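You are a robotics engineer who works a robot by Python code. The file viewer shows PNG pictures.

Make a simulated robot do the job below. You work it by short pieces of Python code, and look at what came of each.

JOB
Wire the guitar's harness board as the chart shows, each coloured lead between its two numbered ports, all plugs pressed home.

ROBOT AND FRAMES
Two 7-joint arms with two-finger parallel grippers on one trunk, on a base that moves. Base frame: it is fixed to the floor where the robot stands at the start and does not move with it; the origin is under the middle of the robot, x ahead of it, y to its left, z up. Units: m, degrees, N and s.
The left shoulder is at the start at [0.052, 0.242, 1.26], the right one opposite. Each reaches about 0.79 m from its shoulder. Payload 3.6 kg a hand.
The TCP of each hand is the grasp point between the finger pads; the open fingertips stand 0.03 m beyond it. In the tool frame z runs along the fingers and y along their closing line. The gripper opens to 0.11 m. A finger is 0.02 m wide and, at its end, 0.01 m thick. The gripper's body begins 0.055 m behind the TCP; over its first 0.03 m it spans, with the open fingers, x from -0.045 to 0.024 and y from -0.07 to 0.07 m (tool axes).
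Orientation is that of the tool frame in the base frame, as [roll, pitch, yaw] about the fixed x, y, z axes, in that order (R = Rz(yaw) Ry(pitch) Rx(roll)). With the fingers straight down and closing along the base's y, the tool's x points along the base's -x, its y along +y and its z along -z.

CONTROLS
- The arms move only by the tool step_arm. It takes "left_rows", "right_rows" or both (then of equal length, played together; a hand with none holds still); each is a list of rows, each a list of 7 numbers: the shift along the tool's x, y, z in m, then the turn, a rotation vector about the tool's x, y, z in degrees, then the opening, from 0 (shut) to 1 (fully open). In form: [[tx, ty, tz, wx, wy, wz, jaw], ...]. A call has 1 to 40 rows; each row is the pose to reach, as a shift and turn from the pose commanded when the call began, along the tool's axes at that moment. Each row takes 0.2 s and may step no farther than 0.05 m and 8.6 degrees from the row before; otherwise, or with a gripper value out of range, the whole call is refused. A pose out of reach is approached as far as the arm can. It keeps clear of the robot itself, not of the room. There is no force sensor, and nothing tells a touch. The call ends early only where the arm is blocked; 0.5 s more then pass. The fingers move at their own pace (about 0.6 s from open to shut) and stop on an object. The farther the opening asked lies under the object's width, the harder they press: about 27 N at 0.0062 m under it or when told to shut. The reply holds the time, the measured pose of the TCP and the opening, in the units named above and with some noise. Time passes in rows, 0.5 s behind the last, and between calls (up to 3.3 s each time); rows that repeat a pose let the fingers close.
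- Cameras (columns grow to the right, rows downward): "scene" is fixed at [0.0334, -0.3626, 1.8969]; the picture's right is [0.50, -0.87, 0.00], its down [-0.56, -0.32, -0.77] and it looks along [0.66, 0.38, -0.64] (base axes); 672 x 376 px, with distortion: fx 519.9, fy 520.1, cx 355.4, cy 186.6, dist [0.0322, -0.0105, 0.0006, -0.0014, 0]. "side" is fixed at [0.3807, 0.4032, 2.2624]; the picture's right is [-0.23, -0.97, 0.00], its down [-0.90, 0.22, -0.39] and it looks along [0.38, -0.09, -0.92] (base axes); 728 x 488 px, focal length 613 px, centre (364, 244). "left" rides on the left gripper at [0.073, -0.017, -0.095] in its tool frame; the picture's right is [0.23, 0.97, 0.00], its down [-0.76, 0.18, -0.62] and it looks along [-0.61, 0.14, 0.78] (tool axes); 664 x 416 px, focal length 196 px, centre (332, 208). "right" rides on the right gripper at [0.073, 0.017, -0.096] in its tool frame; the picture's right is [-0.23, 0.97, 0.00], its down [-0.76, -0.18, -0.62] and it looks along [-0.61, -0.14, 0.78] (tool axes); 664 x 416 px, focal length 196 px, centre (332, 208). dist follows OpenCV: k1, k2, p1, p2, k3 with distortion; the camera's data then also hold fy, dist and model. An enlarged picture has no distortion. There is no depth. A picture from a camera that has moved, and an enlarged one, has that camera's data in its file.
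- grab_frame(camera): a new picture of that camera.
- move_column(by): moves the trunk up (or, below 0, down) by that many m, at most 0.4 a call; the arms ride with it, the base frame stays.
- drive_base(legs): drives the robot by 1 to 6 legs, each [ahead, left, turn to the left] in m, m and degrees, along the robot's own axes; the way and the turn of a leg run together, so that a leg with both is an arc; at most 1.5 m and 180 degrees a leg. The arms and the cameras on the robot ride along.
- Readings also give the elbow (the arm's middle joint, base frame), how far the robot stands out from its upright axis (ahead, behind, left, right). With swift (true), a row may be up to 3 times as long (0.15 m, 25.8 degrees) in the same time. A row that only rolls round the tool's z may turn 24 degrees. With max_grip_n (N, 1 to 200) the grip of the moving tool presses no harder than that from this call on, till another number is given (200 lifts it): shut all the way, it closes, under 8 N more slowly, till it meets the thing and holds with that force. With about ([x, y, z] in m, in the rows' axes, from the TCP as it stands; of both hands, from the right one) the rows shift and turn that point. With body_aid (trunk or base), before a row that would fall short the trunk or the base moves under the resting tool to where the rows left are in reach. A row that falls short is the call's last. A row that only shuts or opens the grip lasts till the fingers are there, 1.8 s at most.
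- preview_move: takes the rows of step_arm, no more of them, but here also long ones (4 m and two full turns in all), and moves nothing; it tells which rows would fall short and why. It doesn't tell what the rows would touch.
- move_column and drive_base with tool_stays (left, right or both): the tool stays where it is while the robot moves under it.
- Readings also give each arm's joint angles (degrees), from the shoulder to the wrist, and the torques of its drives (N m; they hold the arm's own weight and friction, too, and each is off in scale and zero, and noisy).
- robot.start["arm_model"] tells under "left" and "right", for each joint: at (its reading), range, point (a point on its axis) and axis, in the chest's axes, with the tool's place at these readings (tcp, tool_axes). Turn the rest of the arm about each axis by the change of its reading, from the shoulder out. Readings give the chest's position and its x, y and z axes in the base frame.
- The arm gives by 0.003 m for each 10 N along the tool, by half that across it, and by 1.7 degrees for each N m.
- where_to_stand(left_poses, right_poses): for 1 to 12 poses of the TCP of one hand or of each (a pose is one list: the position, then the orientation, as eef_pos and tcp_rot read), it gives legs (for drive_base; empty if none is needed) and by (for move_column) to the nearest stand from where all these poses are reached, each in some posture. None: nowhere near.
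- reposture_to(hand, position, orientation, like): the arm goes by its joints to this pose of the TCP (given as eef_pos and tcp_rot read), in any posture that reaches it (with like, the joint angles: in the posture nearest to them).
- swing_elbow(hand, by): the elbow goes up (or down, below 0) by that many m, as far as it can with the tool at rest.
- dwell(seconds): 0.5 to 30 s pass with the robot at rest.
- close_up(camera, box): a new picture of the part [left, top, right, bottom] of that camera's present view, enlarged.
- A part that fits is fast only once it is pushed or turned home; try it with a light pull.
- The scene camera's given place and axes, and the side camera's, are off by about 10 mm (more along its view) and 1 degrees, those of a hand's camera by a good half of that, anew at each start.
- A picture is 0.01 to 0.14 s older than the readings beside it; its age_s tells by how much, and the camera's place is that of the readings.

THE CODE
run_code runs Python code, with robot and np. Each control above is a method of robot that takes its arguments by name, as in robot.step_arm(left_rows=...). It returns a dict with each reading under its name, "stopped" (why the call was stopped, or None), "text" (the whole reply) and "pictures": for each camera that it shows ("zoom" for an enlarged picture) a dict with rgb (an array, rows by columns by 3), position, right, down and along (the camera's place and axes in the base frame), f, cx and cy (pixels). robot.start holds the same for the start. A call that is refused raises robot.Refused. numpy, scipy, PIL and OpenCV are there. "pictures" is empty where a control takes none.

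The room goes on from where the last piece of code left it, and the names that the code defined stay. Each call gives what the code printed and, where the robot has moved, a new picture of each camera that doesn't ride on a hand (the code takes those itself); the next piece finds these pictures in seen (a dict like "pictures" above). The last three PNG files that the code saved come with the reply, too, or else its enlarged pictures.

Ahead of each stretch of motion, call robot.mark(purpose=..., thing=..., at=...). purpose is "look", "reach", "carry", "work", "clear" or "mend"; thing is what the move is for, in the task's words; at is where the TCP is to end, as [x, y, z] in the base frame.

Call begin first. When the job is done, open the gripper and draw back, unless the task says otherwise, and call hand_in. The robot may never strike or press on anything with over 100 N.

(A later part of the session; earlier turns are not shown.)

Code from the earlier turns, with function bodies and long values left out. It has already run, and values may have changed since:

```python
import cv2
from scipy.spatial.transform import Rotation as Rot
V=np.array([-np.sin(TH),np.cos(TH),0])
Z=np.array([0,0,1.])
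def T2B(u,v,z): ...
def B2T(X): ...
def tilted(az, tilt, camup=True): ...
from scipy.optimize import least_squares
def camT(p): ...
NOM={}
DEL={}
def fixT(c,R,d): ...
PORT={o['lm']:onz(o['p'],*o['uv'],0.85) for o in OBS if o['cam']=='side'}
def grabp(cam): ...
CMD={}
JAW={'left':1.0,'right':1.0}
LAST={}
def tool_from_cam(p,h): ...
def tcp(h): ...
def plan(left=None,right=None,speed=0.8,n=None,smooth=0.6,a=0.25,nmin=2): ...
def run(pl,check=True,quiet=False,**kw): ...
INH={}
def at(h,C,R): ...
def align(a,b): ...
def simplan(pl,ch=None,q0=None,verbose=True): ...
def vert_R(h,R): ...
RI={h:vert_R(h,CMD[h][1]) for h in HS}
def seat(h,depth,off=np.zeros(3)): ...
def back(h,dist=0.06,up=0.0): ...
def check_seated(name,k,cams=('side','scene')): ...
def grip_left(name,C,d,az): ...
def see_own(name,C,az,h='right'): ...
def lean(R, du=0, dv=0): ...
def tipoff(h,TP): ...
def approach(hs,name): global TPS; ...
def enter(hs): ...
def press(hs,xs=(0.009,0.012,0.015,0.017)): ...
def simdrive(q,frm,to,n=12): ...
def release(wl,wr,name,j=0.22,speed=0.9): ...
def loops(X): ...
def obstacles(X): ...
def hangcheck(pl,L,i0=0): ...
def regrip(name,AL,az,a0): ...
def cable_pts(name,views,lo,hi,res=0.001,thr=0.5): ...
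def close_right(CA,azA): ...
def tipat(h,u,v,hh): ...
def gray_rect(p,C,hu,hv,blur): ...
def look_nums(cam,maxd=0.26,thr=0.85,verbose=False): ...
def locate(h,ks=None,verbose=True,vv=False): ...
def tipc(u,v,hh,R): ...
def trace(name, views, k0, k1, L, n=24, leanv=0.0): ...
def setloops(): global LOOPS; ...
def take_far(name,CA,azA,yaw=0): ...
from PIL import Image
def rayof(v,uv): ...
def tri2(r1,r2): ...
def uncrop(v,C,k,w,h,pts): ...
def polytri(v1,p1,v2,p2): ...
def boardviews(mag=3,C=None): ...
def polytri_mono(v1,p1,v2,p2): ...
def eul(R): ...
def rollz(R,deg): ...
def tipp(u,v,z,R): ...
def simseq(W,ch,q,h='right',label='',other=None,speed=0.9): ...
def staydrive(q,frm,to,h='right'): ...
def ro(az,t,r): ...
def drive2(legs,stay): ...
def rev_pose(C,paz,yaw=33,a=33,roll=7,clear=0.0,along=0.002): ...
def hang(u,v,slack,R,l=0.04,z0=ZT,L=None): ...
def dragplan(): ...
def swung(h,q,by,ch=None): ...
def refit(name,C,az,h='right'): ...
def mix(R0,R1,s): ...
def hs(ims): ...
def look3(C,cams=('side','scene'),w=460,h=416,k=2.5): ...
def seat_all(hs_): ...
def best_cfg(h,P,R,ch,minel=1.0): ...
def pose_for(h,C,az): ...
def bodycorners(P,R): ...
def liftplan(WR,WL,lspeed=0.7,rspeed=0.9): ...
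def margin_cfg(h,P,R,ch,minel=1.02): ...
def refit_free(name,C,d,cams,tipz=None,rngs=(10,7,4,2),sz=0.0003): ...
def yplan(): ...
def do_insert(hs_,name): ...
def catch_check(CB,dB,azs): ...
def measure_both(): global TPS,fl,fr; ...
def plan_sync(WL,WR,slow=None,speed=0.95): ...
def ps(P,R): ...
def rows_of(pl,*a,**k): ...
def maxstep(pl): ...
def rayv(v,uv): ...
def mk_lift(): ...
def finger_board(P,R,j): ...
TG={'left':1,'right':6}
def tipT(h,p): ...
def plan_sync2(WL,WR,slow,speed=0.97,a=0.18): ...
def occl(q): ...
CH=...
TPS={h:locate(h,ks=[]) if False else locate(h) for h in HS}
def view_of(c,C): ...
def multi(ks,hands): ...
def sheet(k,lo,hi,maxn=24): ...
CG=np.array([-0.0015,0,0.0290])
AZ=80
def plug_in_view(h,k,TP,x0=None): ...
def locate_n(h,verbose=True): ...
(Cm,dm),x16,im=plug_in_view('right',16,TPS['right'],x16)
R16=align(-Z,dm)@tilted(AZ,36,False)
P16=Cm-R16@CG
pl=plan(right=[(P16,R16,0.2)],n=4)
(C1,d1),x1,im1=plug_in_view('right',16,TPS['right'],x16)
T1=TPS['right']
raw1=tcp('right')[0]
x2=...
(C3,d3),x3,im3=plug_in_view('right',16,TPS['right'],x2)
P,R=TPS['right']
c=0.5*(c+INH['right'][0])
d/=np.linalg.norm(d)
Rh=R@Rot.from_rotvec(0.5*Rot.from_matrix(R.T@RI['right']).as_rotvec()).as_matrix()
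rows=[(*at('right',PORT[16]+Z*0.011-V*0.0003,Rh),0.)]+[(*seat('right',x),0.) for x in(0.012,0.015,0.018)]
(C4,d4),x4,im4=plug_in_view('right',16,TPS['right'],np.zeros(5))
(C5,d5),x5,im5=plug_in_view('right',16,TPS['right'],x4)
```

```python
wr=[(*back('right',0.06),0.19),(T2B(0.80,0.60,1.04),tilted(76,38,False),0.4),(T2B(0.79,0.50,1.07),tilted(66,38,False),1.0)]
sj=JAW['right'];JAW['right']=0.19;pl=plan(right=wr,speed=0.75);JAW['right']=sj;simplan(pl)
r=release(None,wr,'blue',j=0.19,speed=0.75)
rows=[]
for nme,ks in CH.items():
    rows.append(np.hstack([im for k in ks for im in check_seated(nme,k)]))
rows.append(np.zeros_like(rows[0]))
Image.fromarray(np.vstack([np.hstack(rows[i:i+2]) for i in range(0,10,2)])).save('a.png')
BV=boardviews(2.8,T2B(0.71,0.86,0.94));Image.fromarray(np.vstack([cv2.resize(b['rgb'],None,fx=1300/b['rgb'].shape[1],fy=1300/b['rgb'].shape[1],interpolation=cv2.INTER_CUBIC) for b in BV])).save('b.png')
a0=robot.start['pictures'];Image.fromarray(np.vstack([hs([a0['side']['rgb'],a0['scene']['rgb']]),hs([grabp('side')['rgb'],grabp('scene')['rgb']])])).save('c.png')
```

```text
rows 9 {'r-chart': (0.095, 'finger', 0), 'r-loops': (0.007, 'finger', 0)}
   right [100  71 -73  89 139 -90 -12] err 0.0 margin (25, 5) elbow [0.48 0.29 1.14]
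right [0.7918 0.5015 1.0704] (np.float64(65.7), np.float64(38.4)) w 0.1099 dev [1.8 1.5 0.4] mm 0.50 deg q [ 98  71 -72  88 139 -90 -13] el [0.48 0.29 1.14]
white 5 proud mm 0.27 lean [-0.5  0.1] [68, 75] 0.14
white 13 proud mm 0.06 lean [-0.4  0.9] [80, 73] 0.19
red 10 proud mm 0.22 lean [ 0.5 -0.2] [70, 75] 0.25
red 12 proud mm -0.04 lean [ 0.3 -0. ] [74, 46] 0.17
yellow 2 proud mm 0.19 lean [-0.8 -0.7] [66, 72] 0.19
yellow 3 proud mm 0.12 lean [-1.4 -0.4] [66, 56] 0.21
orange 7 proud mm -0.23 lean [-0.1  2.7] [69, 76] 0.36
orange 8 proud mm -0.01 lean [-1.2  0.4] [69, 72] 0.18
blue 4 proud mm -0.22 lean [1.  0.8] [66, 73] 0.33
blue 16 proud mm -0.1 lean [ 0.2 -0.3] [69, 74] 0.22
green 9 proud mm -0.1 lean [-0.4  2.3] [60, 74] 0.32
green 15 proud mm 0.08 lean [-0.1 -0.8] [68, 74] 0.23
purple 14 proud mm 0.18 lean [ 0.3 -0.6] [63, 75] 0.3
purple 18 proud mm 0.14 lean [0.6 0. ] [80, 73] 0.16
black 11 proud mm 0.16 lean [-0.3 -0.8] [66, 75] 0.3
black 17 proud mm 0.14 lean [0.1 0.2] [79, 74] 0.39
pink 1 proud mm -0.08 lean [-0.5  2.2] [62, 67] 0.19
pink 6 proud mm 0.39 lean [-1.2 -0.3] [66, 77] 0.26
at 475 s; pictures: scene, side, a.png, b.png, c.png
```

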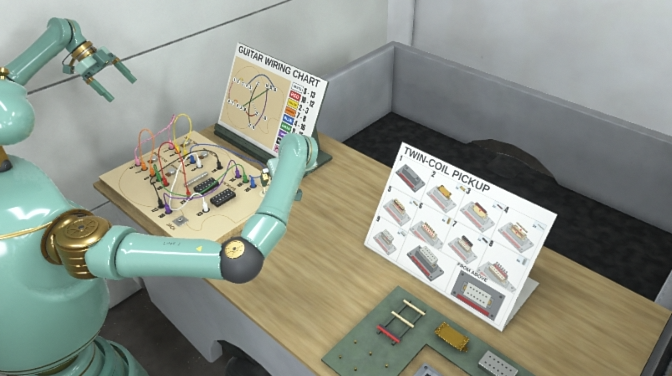

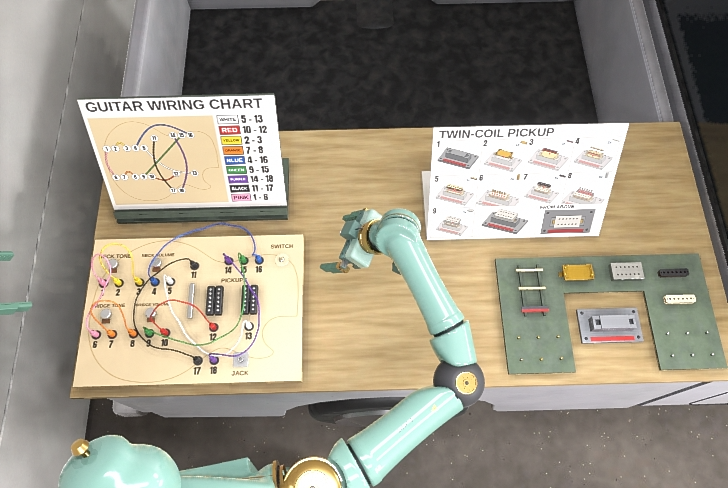

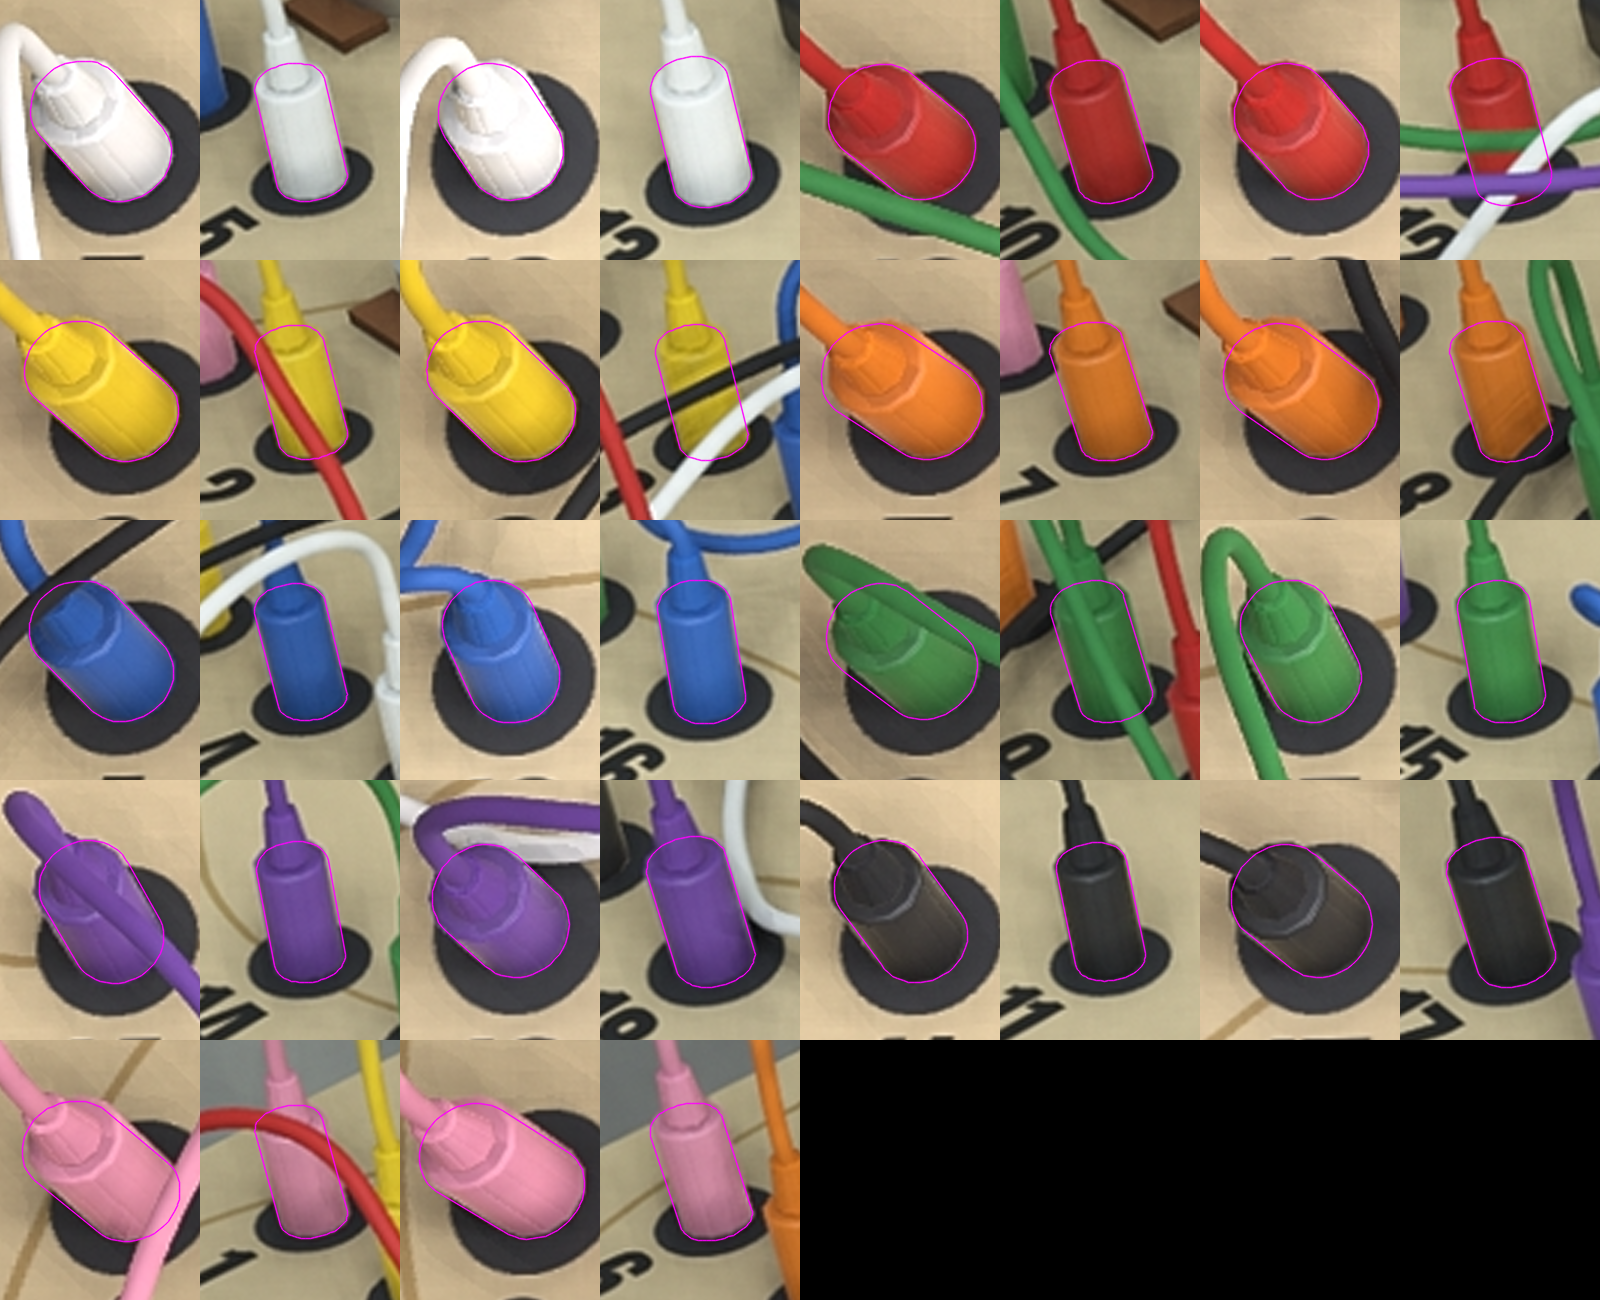

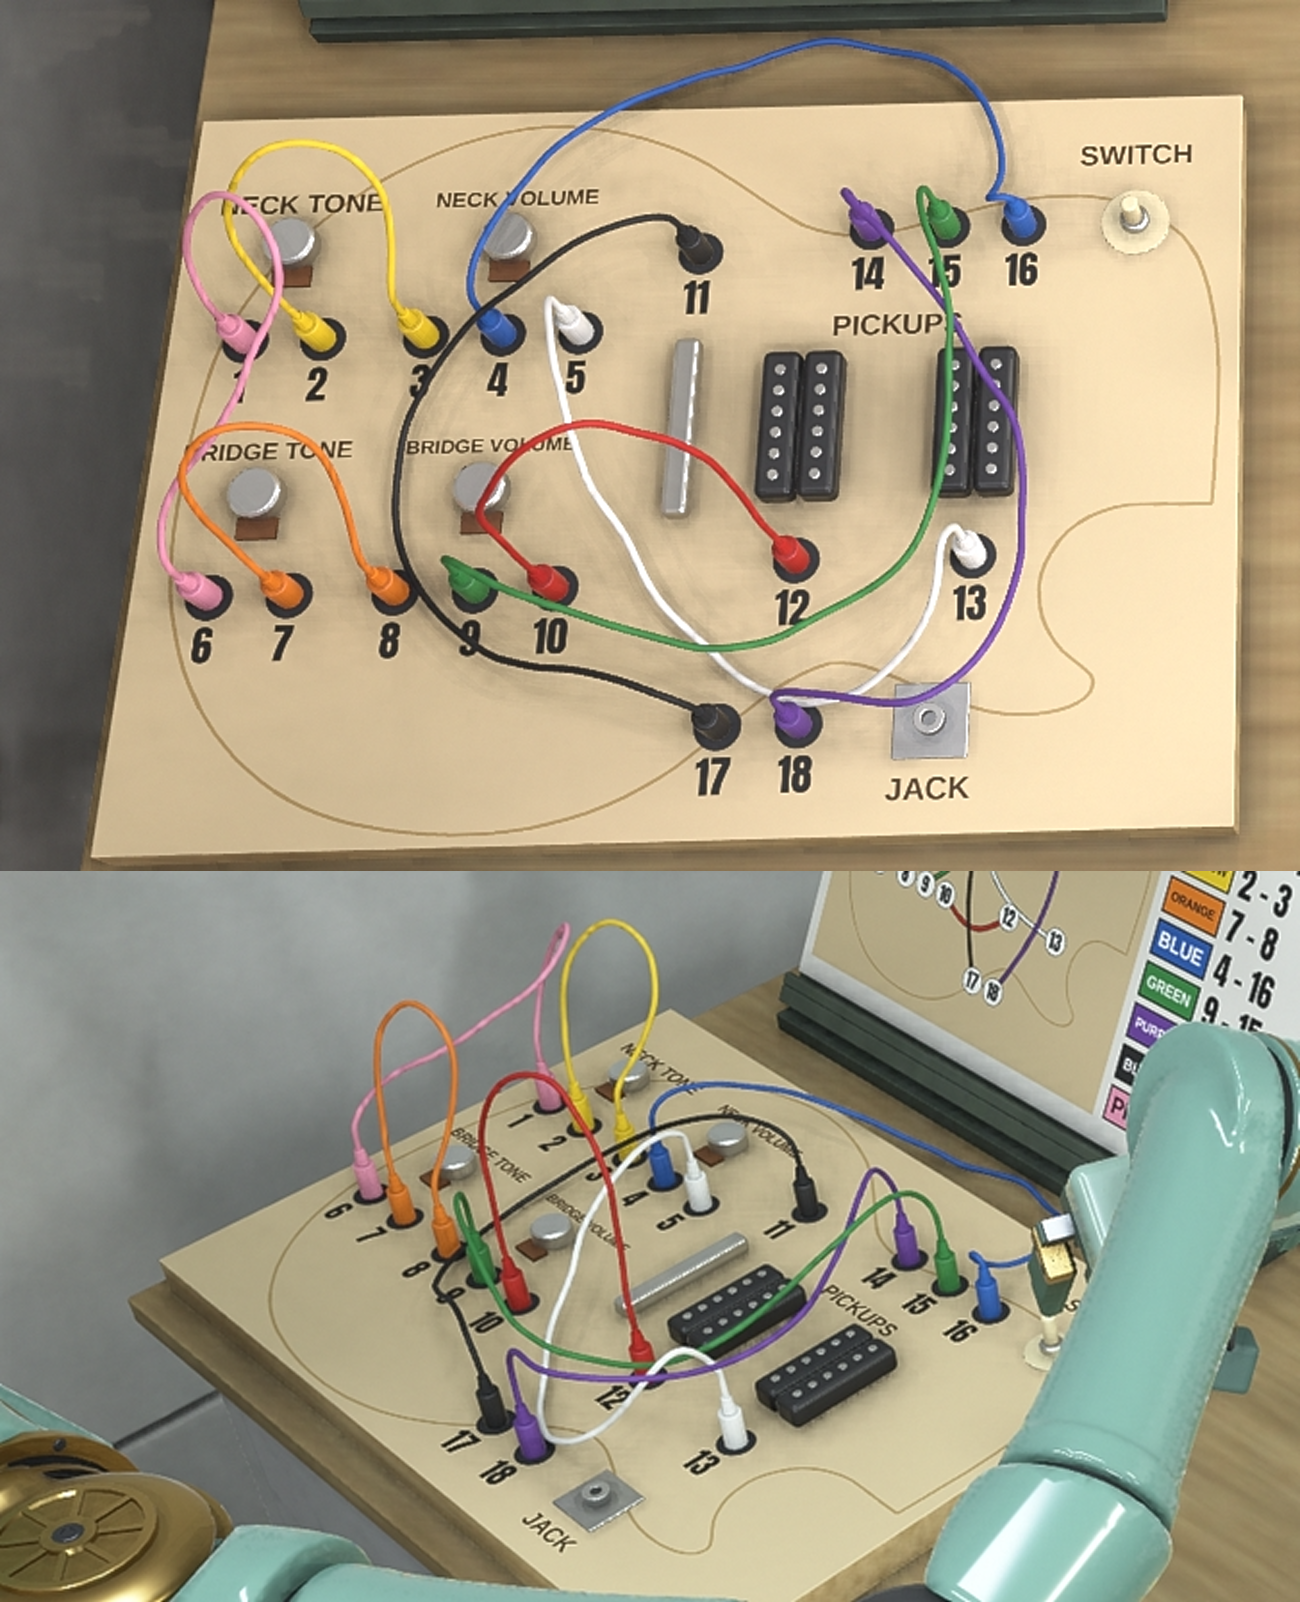

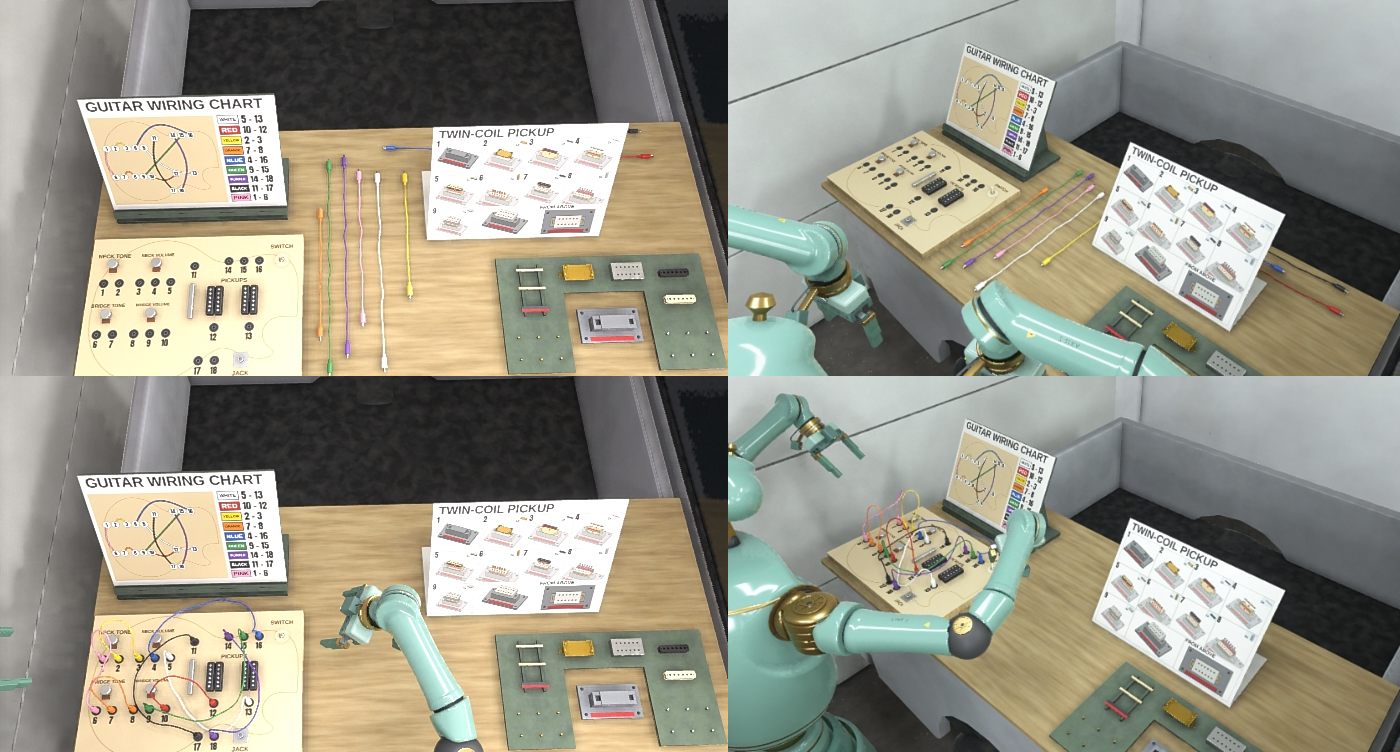

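Request:
hand_in()

```text
Handed in.
```

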